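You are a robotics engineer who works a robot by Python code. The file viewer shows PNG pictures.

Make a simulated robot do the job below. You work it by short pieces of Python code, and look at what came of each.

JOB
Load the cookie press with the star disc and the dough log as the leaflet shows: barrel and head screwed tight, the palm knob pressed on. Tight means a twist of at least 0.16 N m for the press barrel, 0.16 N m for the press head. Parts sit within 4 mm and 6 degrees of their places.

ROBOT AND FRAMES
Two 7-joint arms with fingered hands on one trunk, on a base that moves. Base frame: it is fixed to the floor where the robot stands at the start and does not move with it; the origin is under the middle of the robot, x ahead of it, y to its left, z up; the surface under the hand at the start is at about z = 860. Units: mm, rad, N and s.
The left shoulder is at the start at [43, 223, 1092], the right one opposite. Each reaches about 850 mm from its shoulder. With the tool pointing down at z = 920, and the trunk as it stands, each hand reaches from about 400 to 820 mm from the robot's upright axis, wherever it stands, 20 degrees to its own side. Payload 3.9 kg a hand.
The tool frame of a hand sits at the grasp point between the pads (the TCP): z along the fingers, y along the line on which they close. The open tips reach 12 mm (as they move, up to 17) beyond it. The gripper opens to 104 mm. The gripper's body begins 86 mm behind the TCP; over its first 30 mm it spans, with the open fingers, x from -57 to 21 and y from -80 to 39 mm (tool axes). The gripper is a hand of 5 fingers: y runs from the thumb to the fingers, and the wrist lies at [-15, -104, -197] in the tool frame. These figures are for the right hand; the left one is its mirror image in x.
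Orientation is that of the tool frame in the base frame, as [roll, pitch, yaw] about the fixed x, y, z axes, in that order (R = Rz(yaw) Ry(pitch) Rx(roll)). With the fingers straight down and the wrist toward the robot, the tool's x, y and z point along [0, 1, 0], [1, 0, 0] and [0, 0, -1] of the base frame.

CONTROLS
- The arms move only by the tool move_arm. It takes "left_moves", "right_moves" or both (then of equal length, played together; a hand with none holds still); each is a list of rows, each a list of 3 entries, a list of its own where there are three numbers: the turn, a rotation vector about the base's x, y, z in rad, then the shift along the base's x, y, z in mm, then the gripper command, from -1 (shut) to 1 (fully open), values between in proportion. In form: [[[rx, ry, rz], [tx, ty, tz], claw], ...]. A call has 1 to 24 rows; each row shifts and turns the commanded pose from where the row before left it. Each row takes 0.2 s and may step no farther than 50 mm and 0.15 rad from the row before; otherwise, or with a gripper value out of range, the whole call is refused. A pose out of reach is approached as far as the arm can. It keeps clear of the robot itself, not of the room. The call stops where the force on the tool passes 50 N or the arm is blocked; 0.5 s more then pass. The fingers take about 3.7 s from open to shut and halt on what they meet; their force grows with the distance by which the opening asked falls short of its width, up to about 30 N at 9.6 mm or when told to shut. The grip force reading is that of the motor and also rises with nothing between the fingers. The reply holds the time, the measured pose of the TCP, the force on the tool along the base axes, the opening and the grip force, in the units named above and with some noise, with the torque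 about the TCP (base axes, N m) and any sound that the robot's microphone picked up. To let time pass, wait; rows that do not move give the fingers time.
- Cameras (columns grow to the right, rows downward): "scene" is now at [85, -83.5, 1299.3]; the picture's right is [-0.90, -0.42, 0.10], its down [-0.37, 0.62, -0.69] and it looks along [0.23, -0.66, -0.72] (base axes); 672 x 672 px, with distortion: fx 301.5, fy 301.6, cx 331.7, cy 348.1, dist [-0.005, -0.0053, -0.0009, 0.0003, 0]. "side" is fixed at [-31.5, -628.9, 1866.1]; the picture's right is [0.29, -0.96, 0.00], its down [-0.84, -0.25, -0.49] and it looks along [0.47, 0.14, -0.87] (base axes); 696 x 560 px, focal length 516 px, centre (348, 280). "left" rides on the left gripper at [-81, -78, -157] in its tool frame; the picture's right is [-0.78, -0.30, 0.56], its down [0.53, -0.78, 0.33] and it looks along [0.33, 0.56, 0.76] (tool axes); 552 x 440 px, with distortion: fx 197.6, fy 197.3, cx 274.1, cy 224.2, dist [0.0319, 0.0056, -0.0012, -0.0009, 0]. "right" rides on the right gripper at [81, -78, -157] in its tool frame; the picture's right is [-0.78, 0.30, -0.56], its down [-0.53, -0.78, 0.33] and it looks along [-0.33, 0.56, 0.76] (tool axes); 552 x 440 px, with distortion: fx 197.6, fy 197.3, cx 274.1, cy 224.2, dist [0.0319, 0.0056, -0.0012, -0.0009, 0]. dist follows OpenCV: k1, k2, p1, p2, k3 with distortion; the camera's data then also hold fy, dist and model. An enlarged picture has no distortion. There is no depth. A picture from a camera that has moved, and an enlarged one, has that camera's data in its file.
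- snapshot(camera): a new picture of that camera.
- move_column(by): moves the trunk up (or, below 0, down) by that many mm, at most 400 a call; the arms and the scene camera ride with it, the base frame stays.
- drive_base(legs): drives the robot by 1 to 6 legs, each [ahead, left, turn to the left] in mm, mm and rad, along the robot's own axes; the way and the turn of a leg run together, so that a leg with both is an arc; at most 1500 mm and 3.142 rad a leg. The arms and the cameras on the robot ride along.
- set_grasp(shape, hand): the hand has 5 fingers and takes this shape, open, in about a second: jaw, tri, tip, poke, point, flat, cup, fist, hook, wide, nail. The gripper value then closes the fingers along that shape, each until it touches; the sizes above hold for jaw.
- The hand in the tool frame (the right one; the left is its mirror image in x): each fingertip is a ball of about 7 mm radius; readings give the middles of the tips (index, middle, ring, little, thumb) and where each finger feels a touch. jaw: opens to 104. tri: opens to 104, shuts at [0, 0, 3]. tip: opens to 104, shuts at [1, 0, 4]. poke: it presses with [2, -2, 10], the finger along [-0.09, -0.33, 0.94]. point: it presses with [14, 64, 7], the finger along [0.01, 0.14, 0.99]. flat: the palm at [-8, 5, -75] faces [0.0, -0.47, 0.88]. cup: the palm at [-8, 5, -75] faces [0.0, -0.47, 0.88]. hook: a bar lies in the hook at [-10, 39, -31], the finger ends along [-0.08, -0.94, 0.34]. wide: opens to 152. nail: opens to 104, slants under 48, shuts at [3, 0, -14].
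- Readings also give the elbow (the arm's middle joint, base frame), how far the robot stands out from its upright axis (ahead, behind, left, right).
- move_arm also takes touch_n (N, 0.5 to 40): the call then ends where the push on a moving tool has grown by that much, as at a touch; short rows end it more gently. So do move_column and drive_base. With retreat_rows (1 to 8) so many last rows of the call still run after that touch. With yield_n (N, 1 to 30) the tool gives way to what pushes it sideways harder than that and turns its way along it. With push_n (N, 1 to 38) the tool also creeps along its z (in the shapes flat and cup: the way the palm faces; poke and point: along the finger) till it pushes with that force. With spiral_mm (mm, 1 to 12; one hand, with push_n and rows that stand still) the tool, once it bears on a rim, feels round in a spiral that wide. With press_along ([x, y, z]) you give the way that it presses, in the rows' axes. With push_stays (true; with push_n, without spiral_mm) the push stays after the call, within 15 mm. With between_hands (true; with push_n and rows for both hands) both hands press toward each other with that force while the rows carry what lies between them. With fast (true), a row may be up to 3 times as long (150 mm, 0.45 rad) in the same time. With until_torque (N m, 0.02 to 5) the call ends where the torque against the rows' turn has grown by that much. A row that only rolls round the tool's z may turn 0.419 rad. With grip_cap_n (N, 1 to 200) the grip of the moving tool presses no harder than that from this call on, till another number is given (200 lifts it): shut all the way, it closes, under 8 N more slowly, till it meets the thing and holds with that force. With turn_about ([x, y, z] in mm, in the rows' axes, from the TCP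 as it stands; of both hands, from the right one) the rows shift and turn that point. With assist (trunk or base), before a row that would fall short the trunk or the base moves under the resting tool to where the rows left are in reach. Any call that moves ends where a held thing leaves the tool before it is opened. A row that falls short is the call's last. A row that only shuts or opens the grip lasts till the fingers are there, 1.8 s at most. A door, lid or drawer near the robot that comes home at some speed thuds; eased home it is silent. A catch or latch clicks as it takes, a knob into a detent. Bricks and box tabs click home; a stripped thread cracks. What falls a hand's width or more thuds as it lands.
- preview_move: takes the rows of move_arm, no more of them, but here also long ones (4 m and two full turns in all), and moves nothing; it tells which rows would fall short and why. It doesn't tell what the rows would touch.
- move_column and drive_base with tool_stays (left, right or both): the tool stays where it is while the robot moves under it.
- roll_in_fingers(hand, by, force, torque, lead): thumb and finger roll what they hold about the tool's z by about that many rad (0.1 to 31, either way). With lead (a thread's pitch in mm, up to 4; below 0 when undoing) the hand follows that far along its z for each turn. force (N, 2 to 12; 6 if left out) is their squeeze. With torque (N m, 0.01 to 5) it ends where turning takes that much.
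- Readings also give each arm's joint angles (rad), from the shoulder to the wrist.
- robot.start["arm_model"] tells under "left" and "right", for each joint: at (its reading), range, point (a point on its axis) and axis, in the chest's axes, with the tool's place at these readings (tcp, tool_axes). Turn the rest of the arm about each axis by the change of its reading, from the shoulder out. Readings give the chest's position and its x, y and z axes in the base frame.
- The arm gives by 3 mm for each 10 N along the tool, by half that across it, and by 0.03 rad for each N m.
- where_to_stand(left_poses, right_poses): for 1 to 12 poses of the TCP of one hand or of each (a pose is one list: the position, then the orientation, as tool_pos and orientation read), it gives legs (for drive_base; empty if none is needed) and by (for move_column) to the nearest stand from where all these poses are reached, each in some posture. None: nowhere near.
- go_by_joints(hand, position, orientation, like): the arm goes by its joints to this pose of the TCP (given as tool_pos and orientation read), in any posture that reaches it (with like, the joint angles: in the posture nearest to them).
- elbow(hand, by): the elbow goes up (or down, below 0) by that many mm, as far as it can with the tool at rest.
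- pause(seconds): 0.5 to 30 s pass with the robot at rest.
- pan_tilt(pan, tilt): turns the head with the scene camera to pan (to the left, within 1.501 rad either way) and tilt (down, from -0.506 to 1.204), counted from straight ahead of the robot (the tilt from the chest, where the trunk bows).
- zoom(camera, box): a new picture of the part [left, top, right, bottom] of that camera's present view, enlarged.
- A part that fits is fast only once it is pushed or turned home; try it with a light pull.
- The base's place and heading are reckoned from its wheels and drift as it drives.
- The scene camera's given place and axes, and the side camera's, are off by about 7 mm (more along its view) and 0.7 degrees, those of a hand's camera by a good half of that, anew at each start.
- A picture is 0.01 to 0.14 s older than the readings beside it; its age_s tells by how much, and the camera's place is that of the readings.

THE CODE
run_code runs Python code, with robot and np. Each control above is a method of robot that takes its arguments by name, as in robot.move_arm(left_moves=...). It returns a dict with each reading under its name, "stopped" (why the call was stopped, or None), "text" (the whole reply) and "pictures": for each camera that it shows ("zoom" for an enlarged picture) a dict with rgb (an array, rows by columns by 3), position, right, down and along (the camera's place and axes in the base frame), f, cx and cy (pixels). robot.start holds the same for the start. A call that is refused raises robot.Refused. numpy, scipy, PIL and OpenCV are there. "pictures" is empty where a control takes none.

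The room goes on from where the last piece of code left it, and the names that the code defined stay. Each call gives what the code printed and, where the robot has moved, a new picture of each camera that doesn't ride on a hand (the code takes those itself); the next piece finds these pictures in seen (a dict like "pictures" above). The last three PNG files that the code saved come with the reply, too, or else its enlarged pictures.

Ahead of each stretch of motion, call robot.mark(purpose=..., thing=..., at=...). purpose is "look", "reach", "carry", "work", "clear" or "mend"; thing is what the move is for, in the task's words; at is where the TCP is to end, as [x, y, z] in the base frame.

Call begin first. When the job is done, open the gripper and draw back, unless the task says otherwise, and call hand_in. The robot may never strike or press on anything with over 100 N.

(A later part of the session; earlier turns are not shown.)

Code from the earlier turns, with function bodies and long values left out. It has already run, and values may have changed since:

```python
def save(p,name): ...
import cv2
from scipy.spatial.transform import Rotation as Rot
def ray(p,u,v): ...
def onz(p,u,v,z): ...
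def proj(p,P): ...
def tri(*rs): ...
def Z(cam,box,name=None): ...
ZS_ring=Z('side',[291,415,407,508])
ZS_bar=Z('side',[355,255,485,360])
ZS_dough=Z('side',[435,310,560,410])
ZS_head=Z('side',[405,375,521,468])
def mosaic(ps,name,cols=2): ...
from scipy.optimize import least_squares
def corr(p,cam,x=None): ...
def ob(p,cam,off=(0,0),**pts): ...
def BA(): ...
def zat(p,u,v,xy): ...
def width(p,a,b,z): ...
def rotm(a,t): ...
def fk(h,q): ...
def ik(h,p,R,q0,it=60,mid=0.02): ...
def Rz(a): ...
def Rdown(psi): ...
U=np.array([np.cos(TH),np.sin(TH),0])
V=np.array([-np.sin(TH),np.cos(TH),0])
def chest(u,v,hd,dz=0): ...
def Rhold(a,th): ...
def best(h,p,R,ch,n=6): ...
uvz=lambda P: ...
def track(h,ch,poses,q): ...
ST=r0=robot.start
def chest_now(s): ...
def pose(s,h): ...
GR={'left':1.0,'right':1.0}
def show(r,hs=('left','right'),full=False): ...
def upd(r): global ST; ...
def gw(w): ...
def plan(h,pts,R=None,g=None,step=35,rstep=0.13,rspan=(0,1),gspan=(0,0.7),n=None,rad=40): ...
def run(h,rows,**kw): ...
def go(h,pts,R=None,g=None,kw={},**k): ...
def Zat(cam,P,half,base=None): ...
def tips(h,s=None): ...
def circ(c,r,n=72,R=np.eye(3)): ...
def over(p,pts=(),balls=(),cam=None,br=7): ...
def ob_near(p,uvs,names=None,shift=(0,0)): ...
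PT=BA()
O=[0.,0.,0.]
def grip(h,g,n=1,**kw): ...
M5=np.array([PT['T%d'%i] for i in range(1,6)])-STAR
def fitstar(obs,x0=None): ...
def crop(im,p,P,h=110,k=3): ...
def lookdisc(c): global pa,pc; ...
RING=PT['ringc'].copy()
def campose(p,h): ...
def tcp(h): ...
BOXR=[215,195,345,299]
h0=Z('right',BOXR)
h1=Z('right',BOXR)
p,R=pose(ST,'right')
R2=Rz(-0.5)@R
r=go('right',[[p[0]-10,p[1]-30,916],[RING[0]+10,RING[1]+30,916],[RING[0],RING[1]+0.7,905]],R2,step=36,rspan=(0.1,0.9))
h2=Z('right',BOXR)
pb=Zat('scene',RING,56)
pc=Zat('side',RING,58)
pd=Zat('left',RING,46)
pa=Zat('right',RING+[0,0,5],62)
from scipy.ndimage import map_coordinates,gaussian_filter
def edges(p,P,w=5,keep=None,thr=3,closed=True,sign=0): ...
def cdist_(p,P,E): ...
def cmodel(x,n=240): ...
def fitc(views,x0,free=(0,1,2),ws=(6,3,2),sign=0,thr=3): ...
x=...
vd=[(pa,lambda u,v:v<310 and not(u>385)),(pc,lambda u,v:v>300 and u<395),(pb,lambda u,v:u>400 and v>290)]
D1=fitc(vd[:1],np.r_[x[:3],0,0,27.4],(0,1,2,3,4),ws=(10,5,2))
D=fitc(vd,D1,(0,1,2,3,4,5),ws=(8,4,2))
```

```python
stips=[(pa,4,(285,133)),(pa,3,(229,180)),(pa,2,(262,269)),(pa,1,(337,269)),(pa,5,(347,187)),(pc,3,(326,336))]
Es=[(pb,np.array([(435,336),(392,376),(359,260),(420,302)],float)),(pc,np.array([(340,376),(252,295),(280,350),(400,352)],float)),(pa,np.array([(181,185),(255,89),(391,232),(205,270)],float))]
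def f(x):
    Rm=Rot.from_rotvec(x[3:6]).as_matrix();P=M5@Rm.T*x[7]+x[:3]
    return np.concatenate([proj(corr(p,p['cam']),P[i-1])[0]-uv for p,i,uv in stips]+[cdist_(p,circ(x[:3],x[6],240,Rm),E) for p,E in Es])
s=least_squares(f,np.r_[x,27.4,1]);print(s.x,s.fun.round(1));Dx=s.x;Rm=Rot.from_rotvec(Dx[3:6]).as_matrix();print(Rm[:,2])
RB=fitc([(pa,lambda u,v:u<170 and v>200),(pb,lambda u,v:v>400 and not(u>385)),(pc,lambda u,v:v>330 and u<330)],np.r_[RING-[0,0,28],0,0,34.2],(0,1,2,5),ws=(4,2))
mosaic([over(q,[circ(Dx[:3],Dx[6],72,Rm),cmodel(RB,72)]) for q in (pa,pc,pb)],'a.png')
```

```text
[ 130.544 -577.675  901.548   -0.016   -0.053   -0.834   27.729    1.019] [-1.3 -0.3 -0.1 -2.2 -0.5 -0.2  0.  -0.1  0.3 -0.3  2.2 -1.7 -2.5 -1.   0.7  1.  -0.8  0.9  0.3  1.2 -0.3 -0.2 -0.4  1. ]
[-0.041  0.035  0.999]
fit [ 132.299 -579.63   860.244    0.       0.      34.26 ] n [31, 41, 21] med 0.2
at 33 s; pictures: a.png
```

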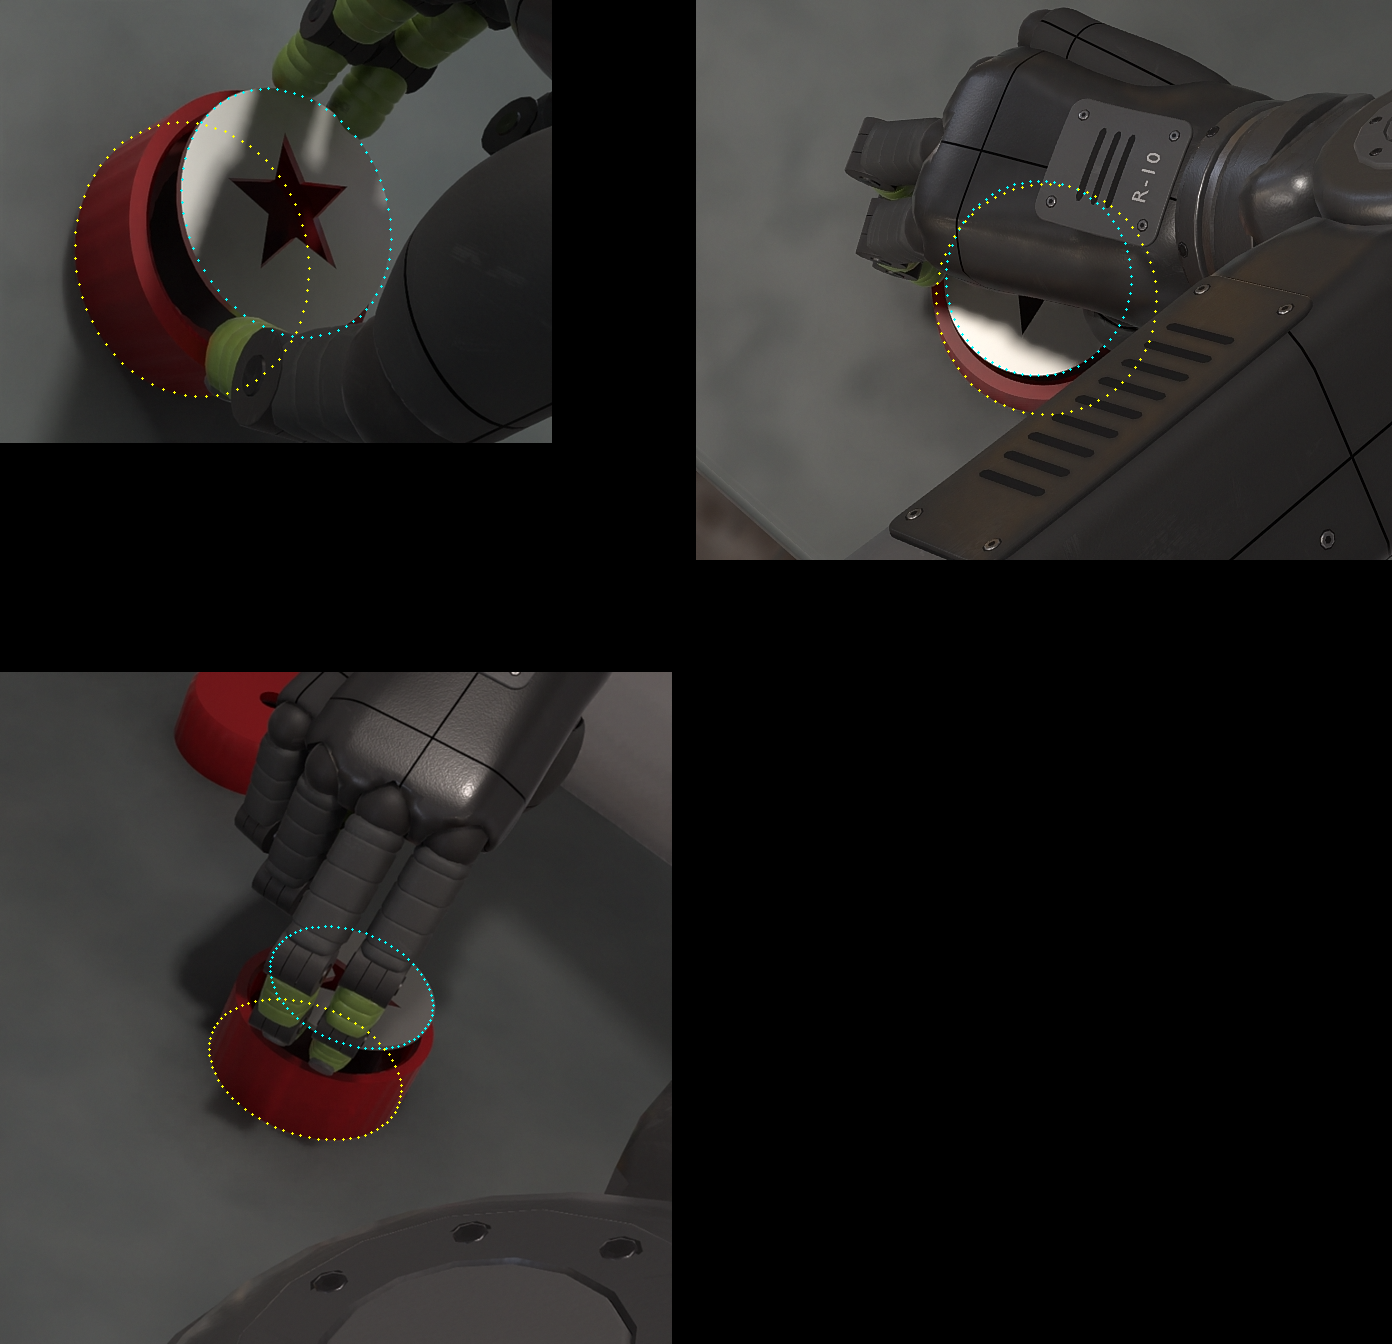

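```python
g=GR['right']
r=run('right',[[[0,0.02,0],[0.9,-0.9,-1.3],g],[[0,0.02,0],[0.8,-0.8,-1.3],g]]);show(r,['right'])
pb=Zat('scene',RING,56);pc=Zat('side',RING,58);pa=Zat('right',RING+[0,0,5],62)
c_=np.r_[RB[0],RB[1]+0.2,Dx[2]-2.6]
mosaic([over(q,[circ(c_,Dx[6],72),cmodel(RB,72)]) for q in (pa,pc,pb)],'a.png')
```

```text
t 34.0 stopped: None
  ! right joints allow a turn about the tool's z of: [1.571, -1.222]
right [ 133.1 -580.   901.7] psi 1.496 z [-0.034  0.036 -0.999] F [0.2, 0.3, -0.8] T [-0.05, 0.0, -0.01] w 50.7 gf 2.2
   tips [[8.8, 31.8, 3.9], [-9.5, 31.7, 3.6], [-25.2, -5.8, -58.9], [-36.9, -7.1, -64.5], [0.0, -34.7, 3.4]] {'right_touch': [[7.5, 27.1, 4.4], [-7.1, 25.9, 2.7], None, None, [-0.2, -26.8, 2.8]], "right joints allow a turn about the tool's z of": [1.571, -1.222]}
at 34 s; pictures: scene, side, a.png
```

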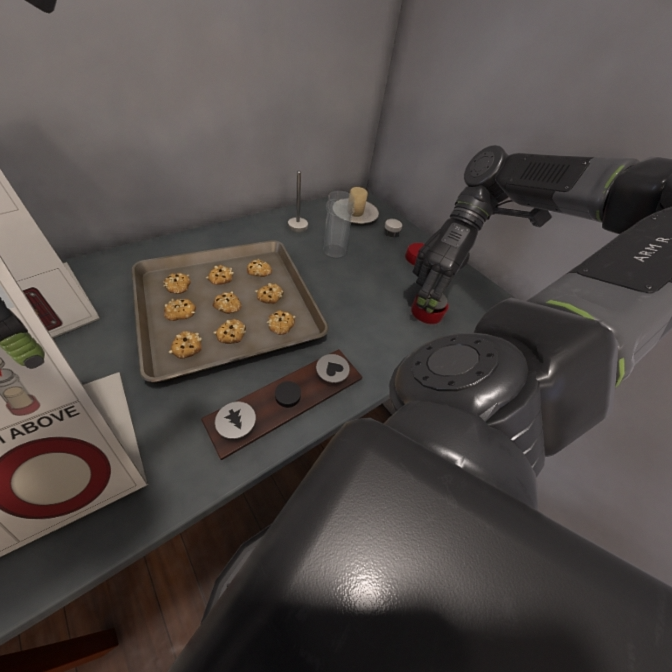

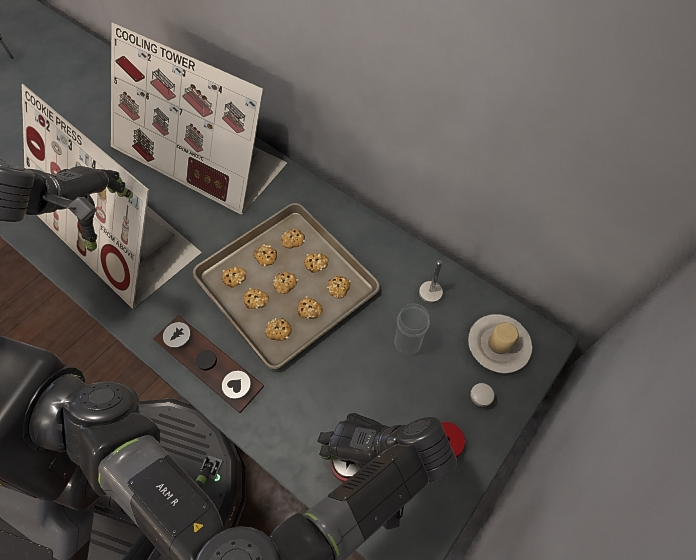

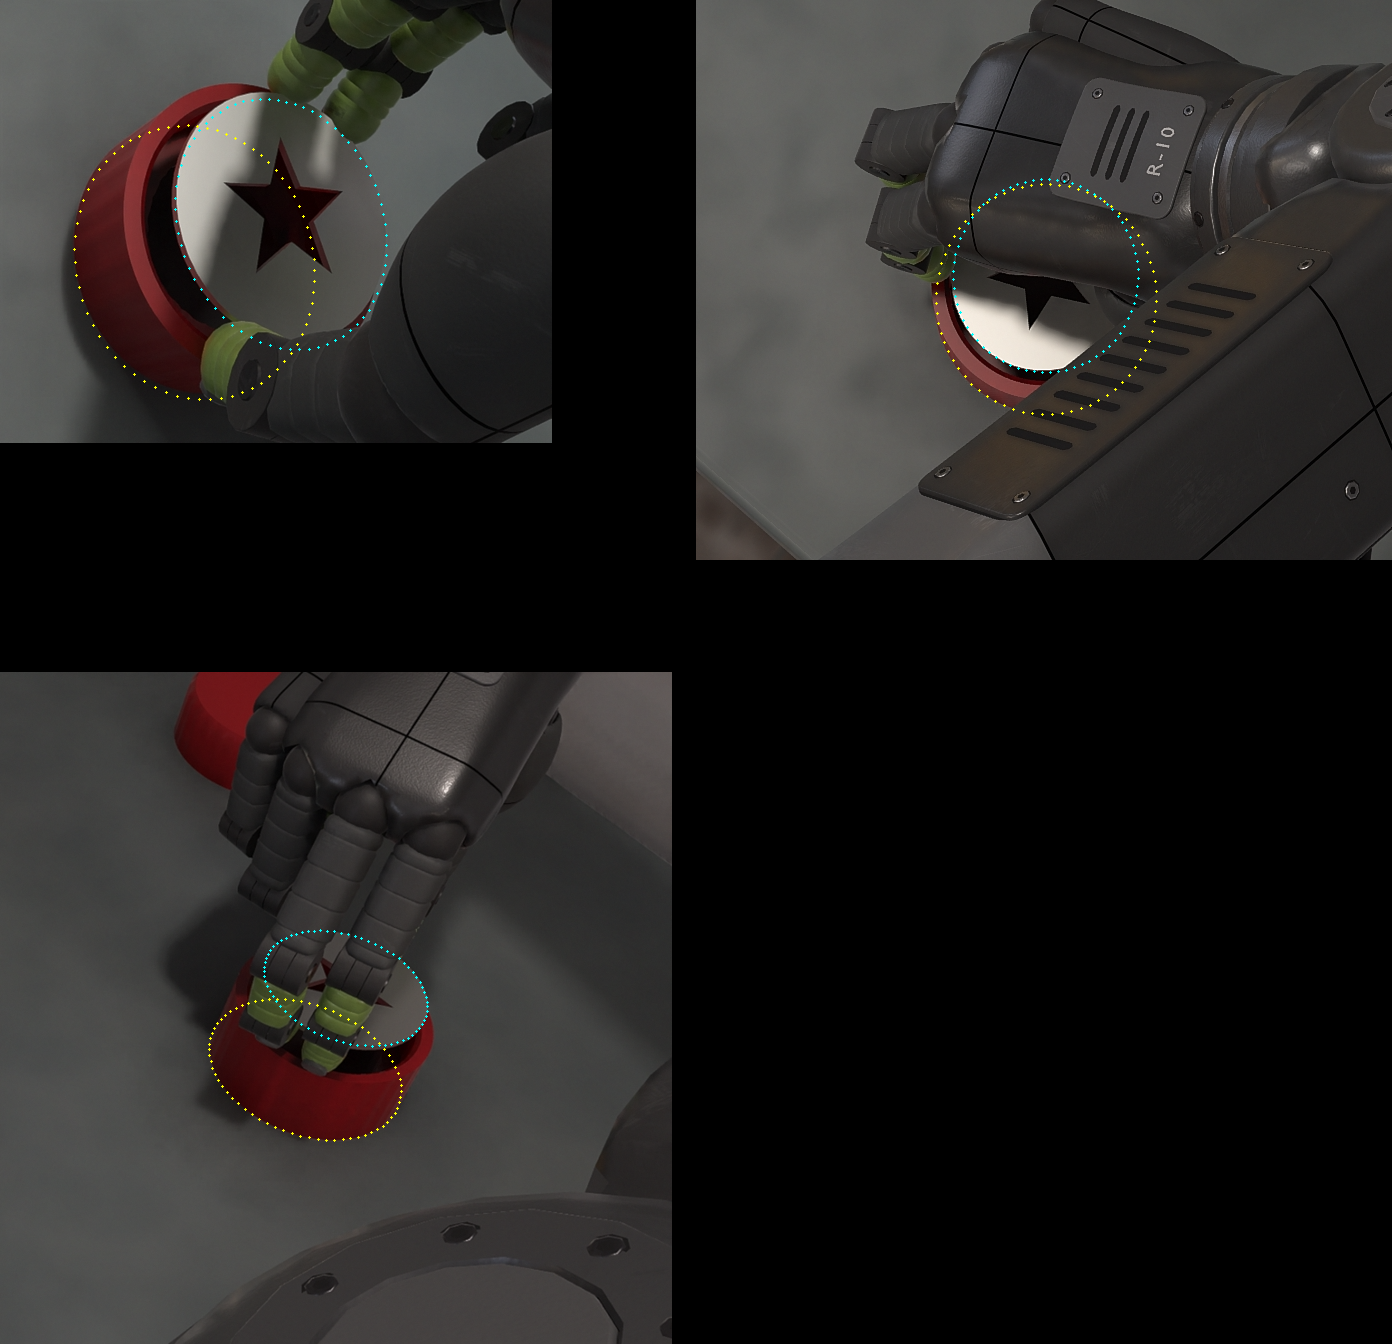

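```python
r=run('right',[[O,[0,0,-0.8],GR['right']],[O,O,gw(72)]]);show(r,['right'])
pb=Zat('scene',RING,56);pc=Zat('side',RING,58);pa=Zat('right',RING+[0,0,5],62)
mosaic([pa,pc,pb],'a.png')
```

```text
t 35.5 stopped: None
  ! right joints allow a turn about the tool's z of: [1.571, -1.222]
right [ 133.1 -580.1  901.8] psi 1.498 z [-0.035  0.036 -0.999] F [0.3, -0.6, 0.3] T [-0.03, 0.02, 0.0] w 72.4 gf 0.1
   tips [[9.0, 43.7, 4.2], [-8.6, 42.7, 4.1], [-25.5, -7.5, -55.6], [-36.5, -8.3, -61.7], [-0.8, -43.4, 4.3]] {"right joints allow a turn about the tool's z of": [1.571, -1.222]}
at 36 s; pictures: scene, side, a.png
```

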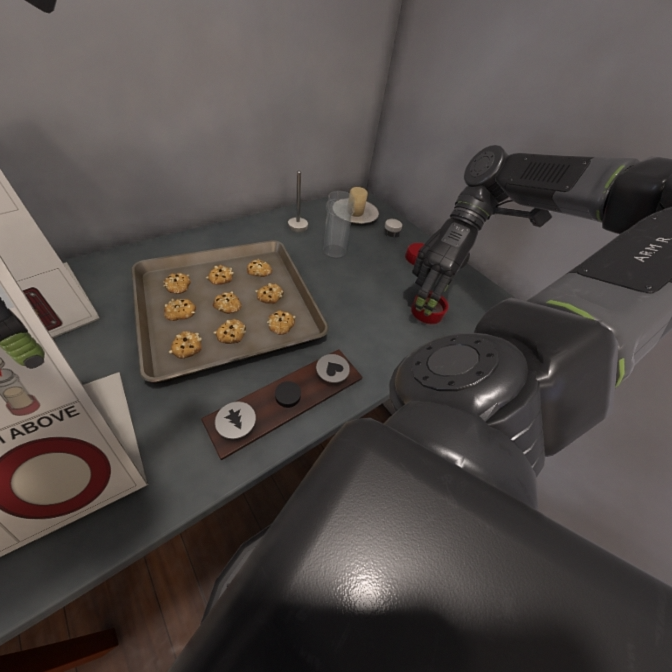

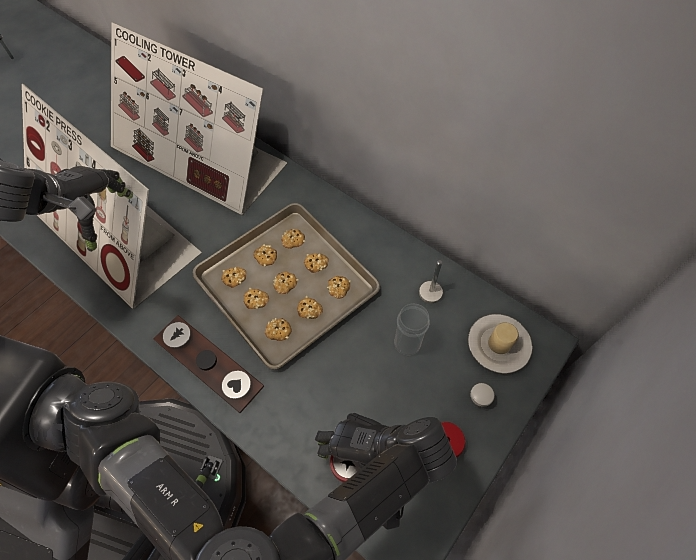

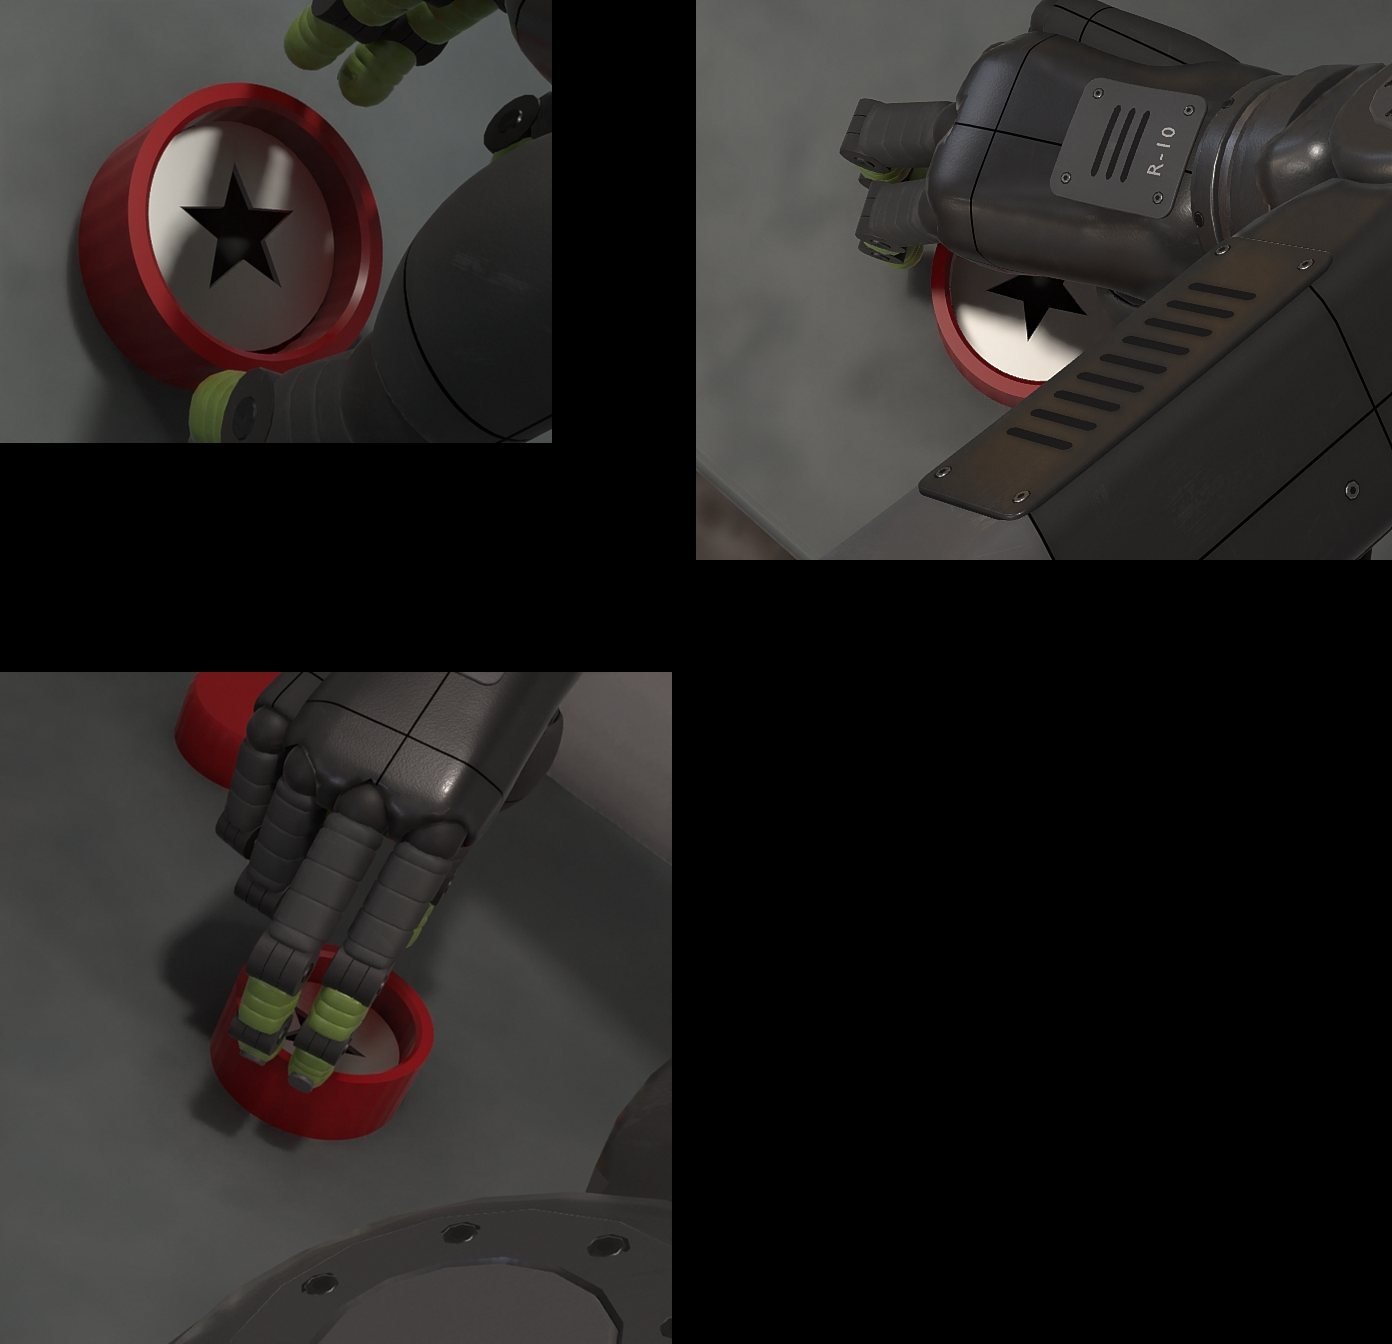

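```python
M5*=1.019
x=fitstar([(pa,4,(233,160)),(pa,3,(179,206)),(pa,2,(211,290)),(pa,1,(282,290)),(pa,5,(294,210)),(pc,3,(1028-696,342)),(pc,2,(1088-696,316)),(pc,4,(987-696,291)),(pb,3,(367,1057-672))],np.r_[132,-579,876,0,0,-0.8]);print(x)
BARR=np.array([396.5,-625.,860.3]);DOUGH=np.array([448,-807,926.]);PIST=PT['pist'].copy();HEAD=PT['hole'].copy();KNOB=np.array([324,-788,892.])
vb=Zat('scene',BARR+[0,0,65],56);vp=Zat('scene',PIST+[0,0,55],56);vk=Zat('scene',(KNOB+HEAD)/2,56)
for q in (ZS_bar,ZS_dough,ZS_head,ZS_ring): q['cam']='side'
mosaic([over(q,[circ(BARR,28.2),circ(BARR+[0,0,132],28.2),circ(DOUGH,23),circ(PIST,25),circ(PIST+[0,0,122],5),circ(KNOB-[0,0,3],22.7),circ(HEAD,33)]) for q in (vb,ZS_bar,vk,ZS_dough)],'a.png')
save(dict(rgb=cv2.resize((255*(vb['rgb'][110:560,200:480]/255.)**0.8).astype(np.uint8),None,fx=2.5,fy=2.5,interpolation=cv2.INTER_CUBIC)),'b.png')
```

```text
res [ 1.3  2.5  2.1  1.4 -0.6  0.9  0.2 -1.8  0.1  0.8 -1.1  1.2 -0.3  0.8 -2.9  1.7  0.3  0.2]
[ 131.824 -577.624  876.953   -0.013    0.004   -0.812]
at 36 s; pictures: a.png, b.png
```

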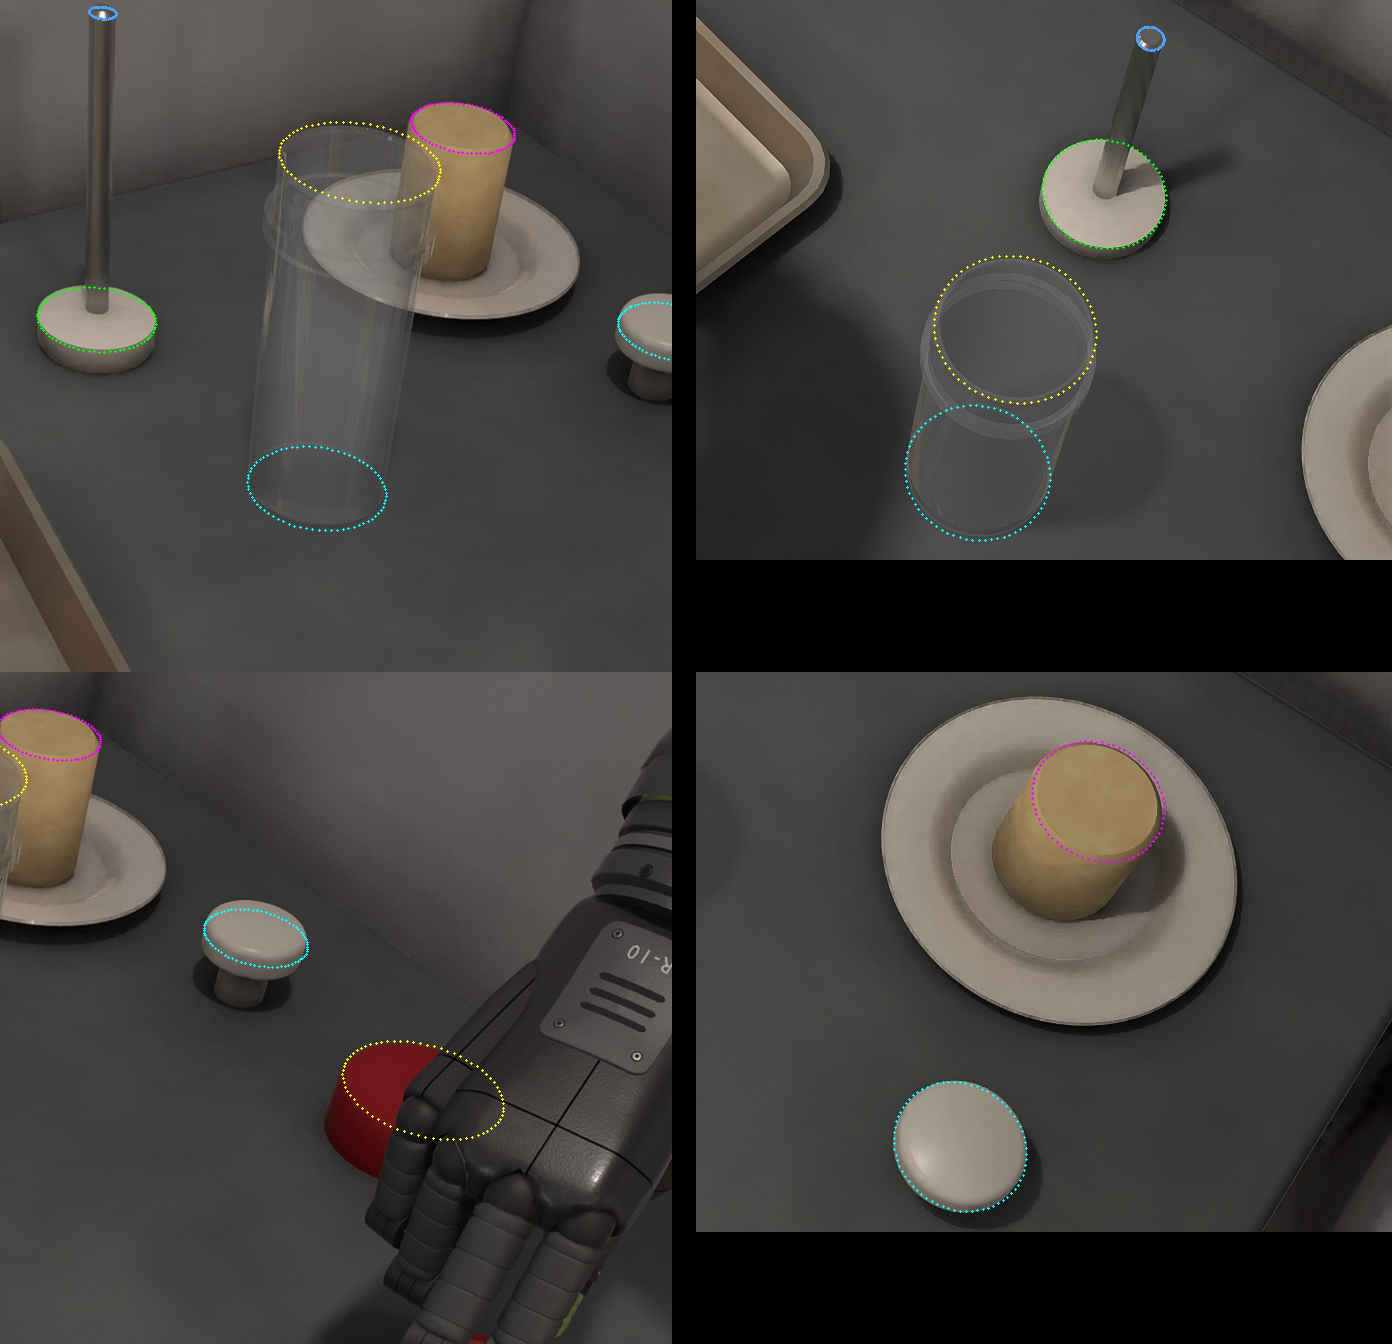

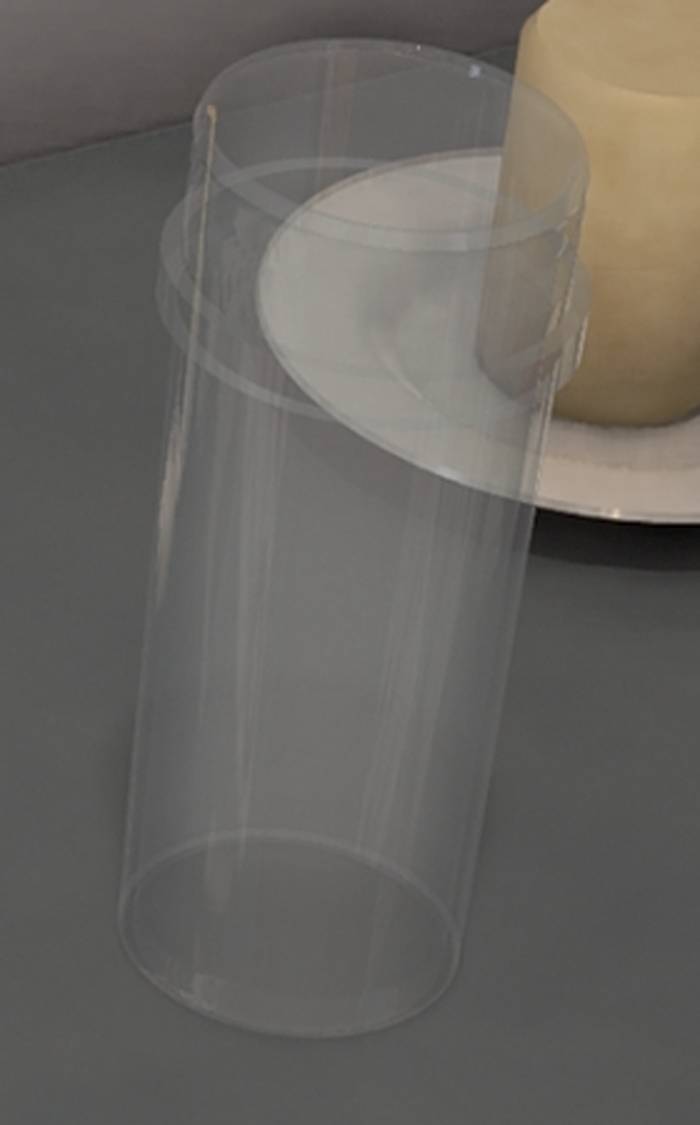

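```python
sc=robot.snapshot(camera='scene')['pictures']['scene'];sc['cam']='scene';sd_=robot.snapshot(camera='side')['pictures']['side'];sd_['cam']='side';rr=robot.snapshot(camera='right')['pictures']['right'];rr['cam']='right'
W=lambda u,v,z:u*U+v*V+np.array([0,0,z])
line=lambda a,b,n=40:np.linspace(W(*a),W(*b),n)
L=[line((232,-717,860),(828,-717,860)),line((840,-735,860),(840,-735,1400)),line((-600,-735,0),(840,-735,0),80),line((232,-717,860),(232,300,860))]
mosaic([over(q,L) for q in (sc,sd_,rr)],'a.png')
def RholdR(a,th): return Rhold(a,th)@np.diag([-1,-1,1])
p,R=pose(ST,'right');RA=RholdR(1.15,1.03);PA=np.array([250,-152,950.])
rows=plan('right',[[p[0]+5,p[1]+15,965],[240,-330,970],PA],RA,gw(92),step=42,rspan=(0.2,1));print(len(rows))
print(robot.preview_move(right_moves=rows)['text'])
ch=chest_now(ST);P_=p.copy();R_=R.copy();ps=[]
for rw in rows: P_=P_+rw[1];R_=Rot.from_rotvec(rw[0]).as_matrix()@R_;ps.append((P_,R_))
T=track('right',ch,ps,ST['right_joint angles'])
for o in T[::3]+T[-1:]: print(round(o[1],1),round(o[3],2),o[0].round(2),o[2][3].round(),o[2][5].round())
```

```text
18
every row is in reach
right fingertips at the last pose, as now bent (base frame): [[211.0, -135.0, 939.0], [214.0, -127.0, 955.0], [242.0, -186.0, 999.0], [244.0, -186.0, 1013.0], [292.0, -167.0, 948.0]]
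0.0 0.25 [ 1.26  2.11 -1.38  1.56  2.37 -1.75 -2.04] [ -95. -514. 1158.] [ 149. -689. 1111.]
0.1 0.23 [ 1.25  2.15 -1.22  1.69  2.45 -1.78 -1.89] [-104. -507. 1169.] [ 164. -650. 1157.]
0.0 0.28 [ 1.54  2.1  -1.32  1.93  2.49 -1.73 -1.84] [-104. -516. 1120.] [ 191. -584. 1148.]
0.0 0.35 [ 1.91  1.99 -1.58  2.11  2.52 -1.63 -1.88] [ -69. -531. 1067.] [ 227. -514. 1132.]
0.0 0.23 [ 2.05  1.88 -1.81  2.28  2.55 -1.41 -2.12] [ -32. -541. 1059.] [ 250. -440. 1105.]
0.0 0.13 [ 1.88  1.7  -1.81  2.38  2.6  -1.16 -2.46] [  21. -551. 1084.] [ 268. -375. 1077.]
0.0 0.11 [ 1.53  1.57 -1.53  2.4   2.61 -1.05 -2.64] [  62. -551. 1090.] [ 279. -342. 1064.]
at 36 s; pictures: scene, side, a.png
```

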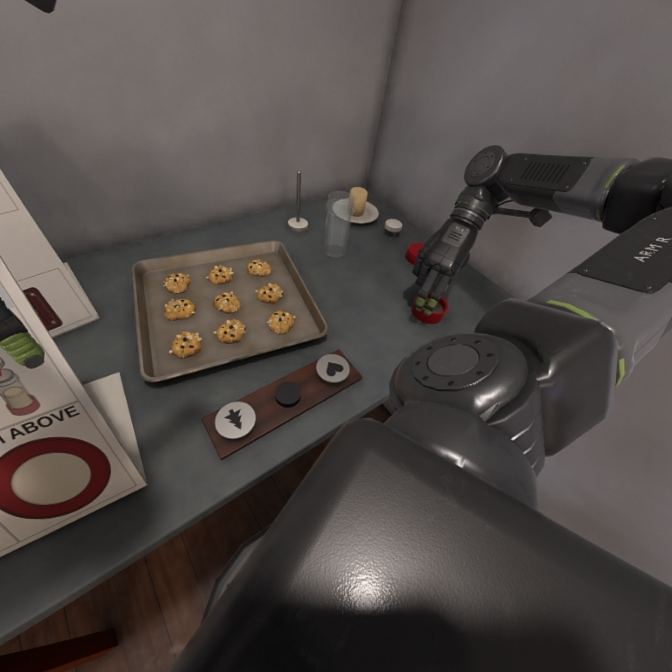

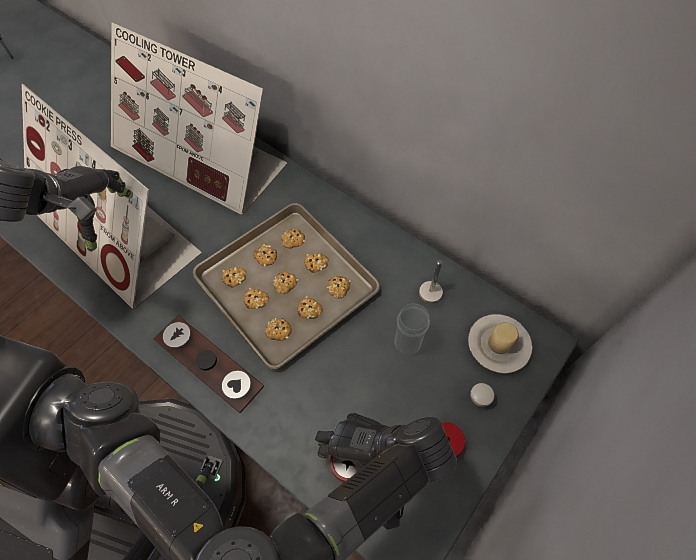

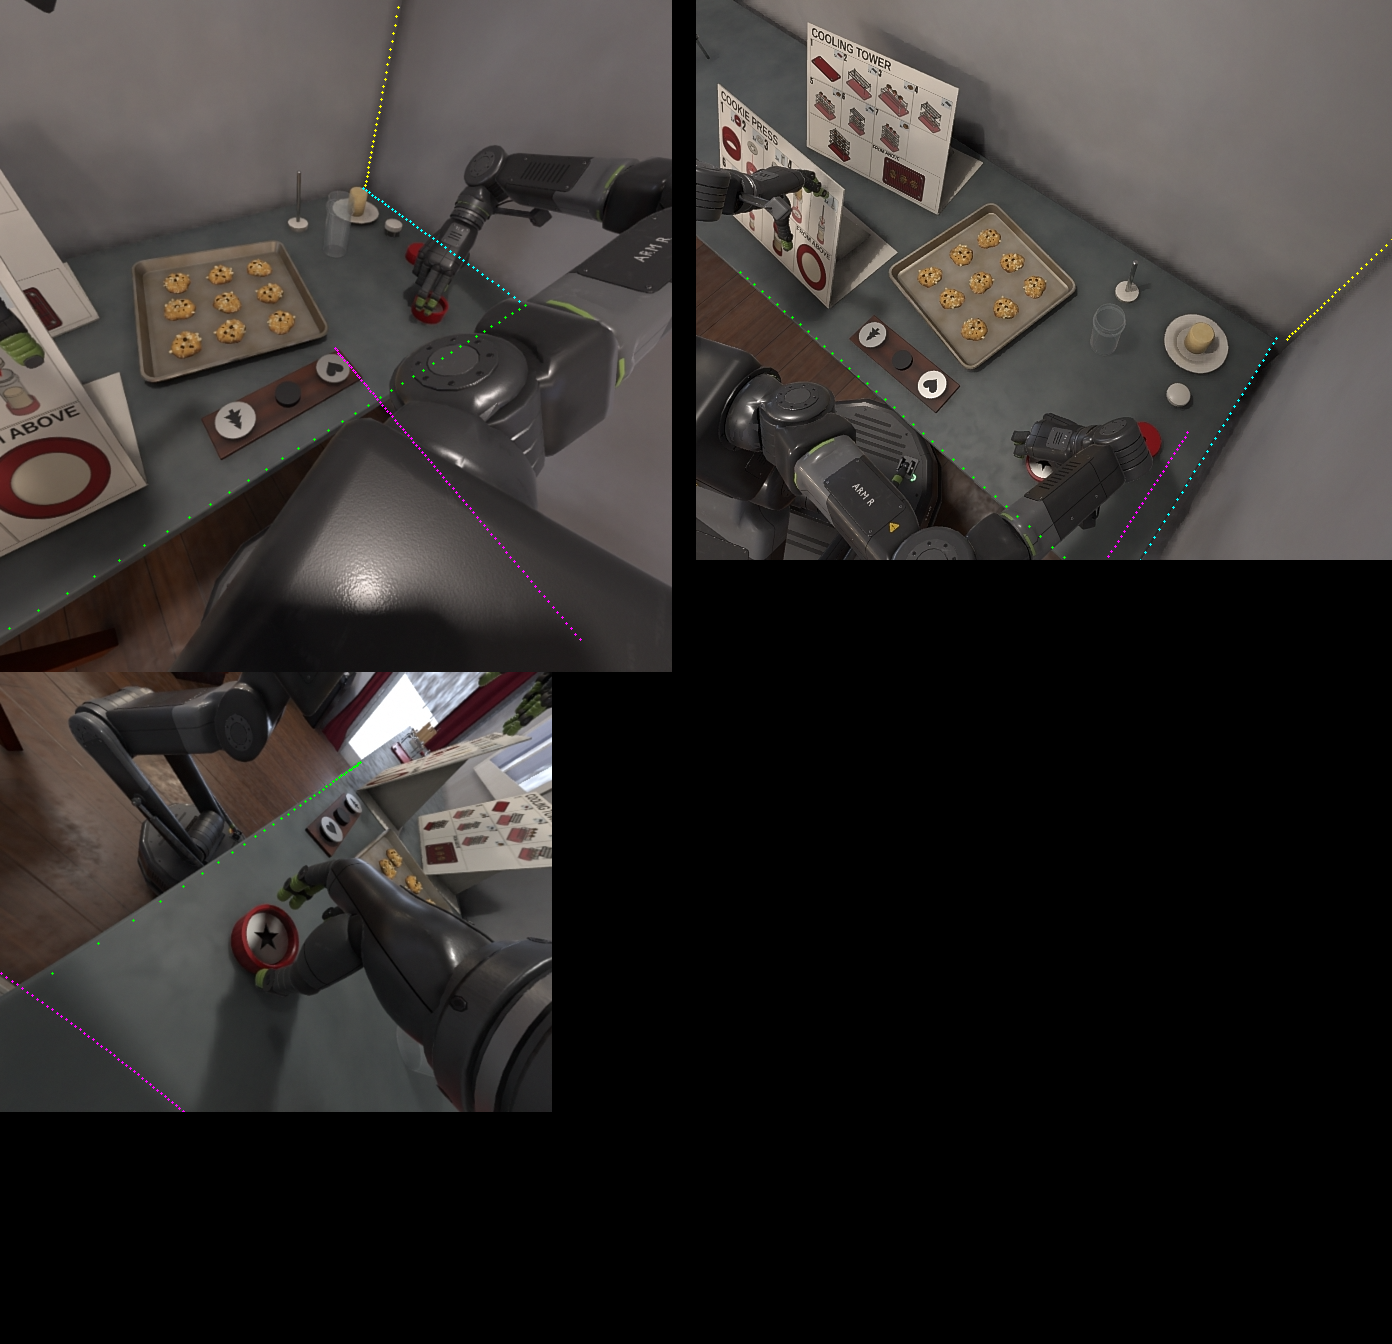

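```python
q=corr(rr,'right');print('leg behind',uvz(onz(q,14,78,0)),uvz(onz(q,215,10,0)),'leaflet top',uvz(onz(corr(sd_,'side'),148,189,1125)))
print('hip',tri(ray(q,238,62),ray(corr(sd_,'side'),88,535)))
PA=np.array([238,-150,960.])
robot.mark(purpose='clear',thing='star disc',at=list(PA))
r=upd(robot.move_column(by=70));show(r,full=True);print(r['chest axes'])
p,R=pose(ST,'right')
rows=plan('right',[[232,-330,975],PA],RA,gw(92),step=42,rspan=(0.05,1));t=robot.preview_move(right_moves=rows)['text'];print(t)
if t.startswith('every') and p[2]>950:
    r=run('right',rows,grip_cap_n=200);show(r,full=True);print(r['stands out'])
```

```text
leg behind [-830. -190.    0.] [-1412.  1691.     0.] leaflet top [ 446.   61. 1125.]
hip (array([ -74.19 , -155.482,  820.569]), [np.float64(44.824435115251966), np.float64(44.82443511525196)])
t 37.0 stopped: None
left [ 363.5  -67.1 1188.4] psi -0.001 z [ 0.001 -0.001 -1.   ] F [-0.1, 0.0, 0.2] T [0.0, -0.01, -0.01] w 103.6 gf 0.1
   tips [[-5.8, 58.8, 3.1], [10.7, 59.0, 3.9], [27.8, 59.8, 0.1], [42.7, 57.3, -19.2], [-0.5, -59.5, 0.9]] {}
   q [1.958, 0.075, -1.159, 1.81, 1.346, -2.004, 1.623] elbow uvz [ 223.  331. 1284.] chest [-16.7, -4.1, 1168.2]
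right [ 132.1 -580.4  969.5] psi 1.497 z [-0.033  0.035 -0.999] F [0.4, -0.6, 0.4] T [0.0, 0.01, 0.01] w 72.5 gf 0.0
   tips [[9.0, 43.7, 4.2], [-8.6, 42.7, 4.1], [-25.5, -7.5, -55.6], [-36.6, -8.2, -61.3], [-0.8, -43.4, 4.3]] {}
   q [1.201, 2.053, -1.415, 1.527, 2.361, -1.709, -2.035] elbow uvz [  96. -523. 1222.] chest [-16.7, -4.1, 1168.2]
[[0.999, 0.0001, -0.0443], [0.0, 1.0, 0.0029], [0.0443, -0.0029, 0.999]]
every row is in reach
right fingertips at the last pose, as now bent (base frame): [[200.0, -133.0, 952.0], [204.0, -125.0, 967.0], [232.0, -184.0, 1012.0], [233.0, -184.0, 1024.0], [281.0, -165.0, 960.0]]
t 40.4 stopped: None
  ! right joints allow a turn about the tool's z of: [0.349, -0.698]
left [ 363.1  -66.2 1187.9] psi 0.001 z [ 0.    -0.001 -1.   ] F [0.6, 0.3, -0.7] T [-0.01, -0.03, -0.05] w 103.6 gf 0.0
   tips [[-5.8, 58.8, 3.1], [10.7, 59.0, 3.9], [27.8, 59.8, 0.1], [42.7, 57.3, -19.2], [-0.5, -59.5, 0.9]] {}
   q [1.962, 0.072, -1.159, 1.806, 1.346, -2.004, 1.623] elbow uvz [ 225.  333. 1285.] chest [-17.4, -2.0, 1167.5]
right [ 239.5 -149.9  962.5] psi 2.724 z [ 0.348  0.784 -0.514] F [-0.1, -1.2, -0.4] T [-0.01, -0.01, -0.02] w 91.2 gf 0.1
   tips [[10.0, 53.6, 3.9], [-8.1, 53.4, 5.2], [-25.5, -7.5, -55.6], [-36.6, -8.2, -61.3], [0.4, -53.9, 3.0]] {"right joints allow a turn about the tool's z of": [0.349, -0.698]}
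   q [1.342, 1.497, -1.648, 2.332, 2.525, -0.965, -2.794] elbow uvz [ 258. -487. 1155.] chest [-17.4, -2.0, 1167.5]
[440.0, 378.0, 293.0, 618.0]
at 40 s; pictures: scene, side
```

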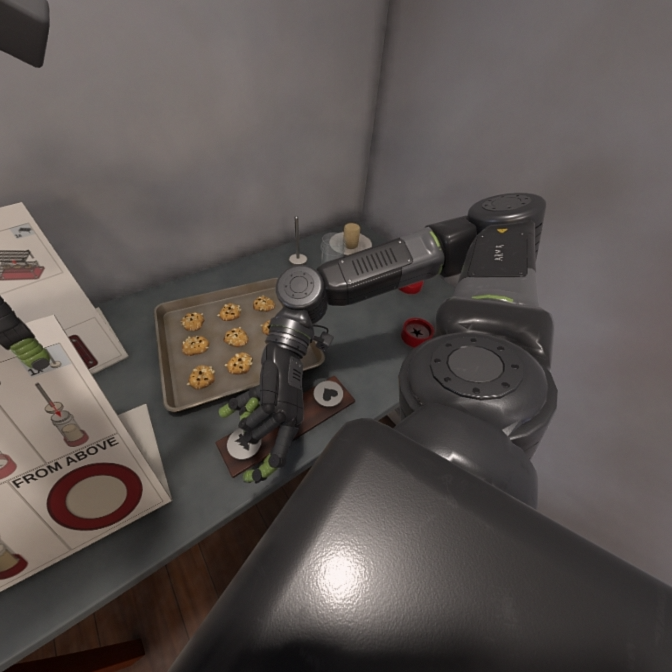

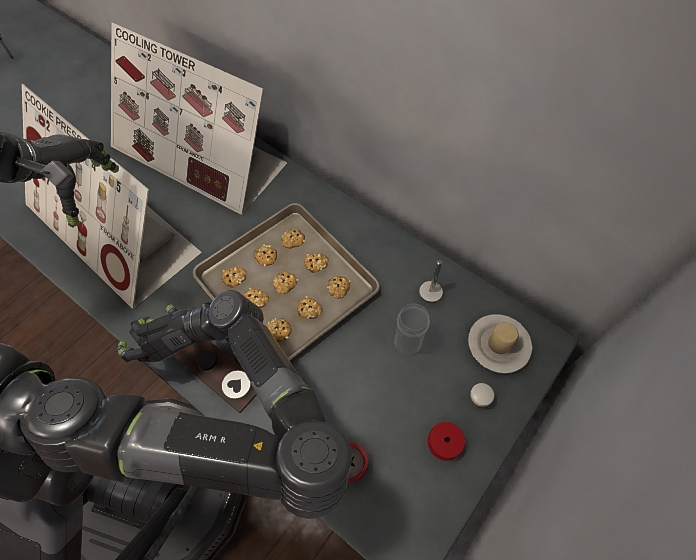

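```python
def leg_to(xy,hd):
    x,y,h=ST['robot x, y, heading'];phi=hd-h;d=Rz(-h)@np.r_[np.array(xy[:2])-[x,y],0]
    w=Rz(-phi/2)@d/np.sinc(phi/2/np.pi);return [float(w[0]),float(w[1]),float(phi)]
robot.mark(purpose='reach',thing='press barrel',at=[396.5,-625,984])
t1=W(14,-42,0);r=upd(robot.drive_base(legs=[leg_to(t1,-0.72)]));print(t1,r['robot x, y, heading'],r['stopped'])
if not r['stopped'] and np.linalg.norm(np.array(r['robot x, y, heading'][:2])-t1[:2])<9:
    t2=W(35,-212,0);r=upd(robot.drive_base(legs=[leg_to(t2,-1.42)]));print(t2,r['robot x, y, heading'])
    upd(robot.pan_tilt(pan=0.4,tilt=0.85))
show(r,full=True)
```

```text
[ -2.047 -44.225   0.   ] [-5.4, -40.6, -0.712] None
[ -43.61  -210.398    0.   ] [-40.5, -207.0, -1.431]
t 45.0 stopped: None
left [ -59.6 -580.4 1189. ] psi -1.434 z [-0.     0.002 -1.   ] F [-1.1, -0.1, 0.2] T [0.04, 0.01, 0.03] w 103.6 gf 0.1
   tips [[-5.8, 58.8, 3.1], [10.7, 59.0, 3.9], [27.8, 59.8, 0.1], [42.7, 57.3, -19.2], [-0.5, -59.5, 0.9]] {}
   q [1.96, 0.075, -1.157, 1.812, 1.347, -2.005, 1.623] elbow uvz [ 393. -388. 1287.] chest [-51.9, -195.0, 1167.7]
right [-159.5 -468.8  961.5] psi 1.292 z [ 0.825 -0.234 -0.515] F [0.2, 0.5, -0.7] T [0.02, -0.04, 0.0] w 91.2 gf 0.1
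   tips [[10.0, 53.6, 3.9], [-8.1, 53.4, 5.2], [-25.5, -7.5, -55.6], [-36.6, -8.2, -61.3], [0.4, -53.9, 3.0]] {}
   q [1.344, 1.494, -1.646, 2.334, 2.524, -0.962, -2.786] elbow uvz [-414. -536. 1154.] chest [-51.9, -195.0, 1167.7]
at 47 s; pictures: scene, side
```

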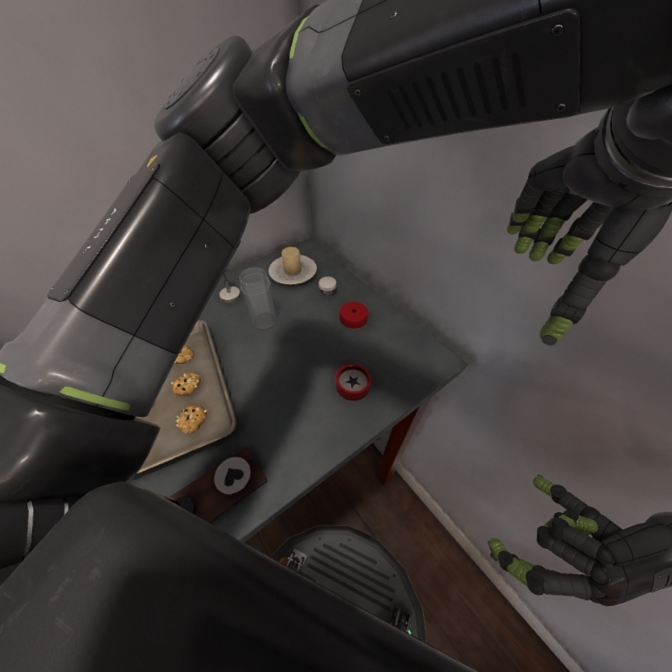

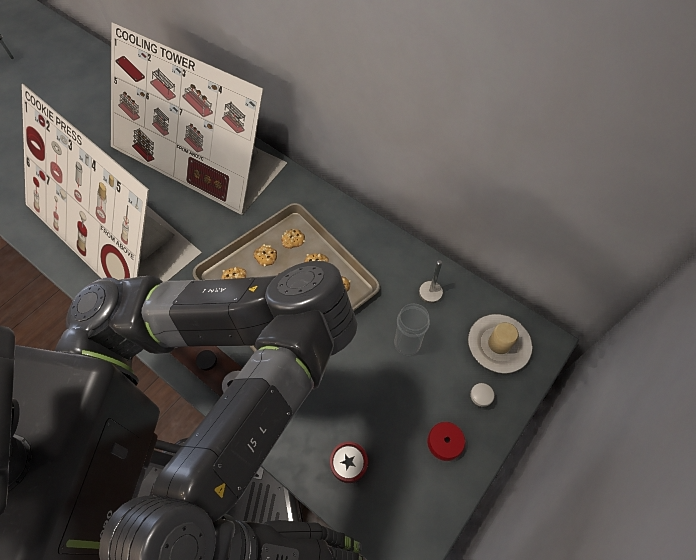

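```python
Xs=x.copy();SP2=M5@Rot.from_rotvec([0,0,Xs[5]]).as_matrix().T+Xs[:3]
n1=Zat('scene',(RING+HEAD)/2,56);n2=Zat('scene',(PIST+KNOB)/2+[0,0,20],64);n3=Zat('side',RING,58);n4=Zat('scene',PT['heart'],56);n5=Zat('right',RING,60);n6=robot.snapshot(camera='left')['pictures']['left'];n6['cam']='left'
L=[SP2,circ(HEAD,5.8,16),circ(DOUGH,23),circ(PIST,25),circ(BARR,28.2),circ(RING,34.2),PT['heart']+[-0.9,2.1,0]]
mosaic([over(q,L) for q in (n1,n2,n3,n4)],'a.png');mosaic([over(q,L) for q in (n5,n6)],'b.png')
```

```text
at 47 s; pictures: a.png, b.png
```

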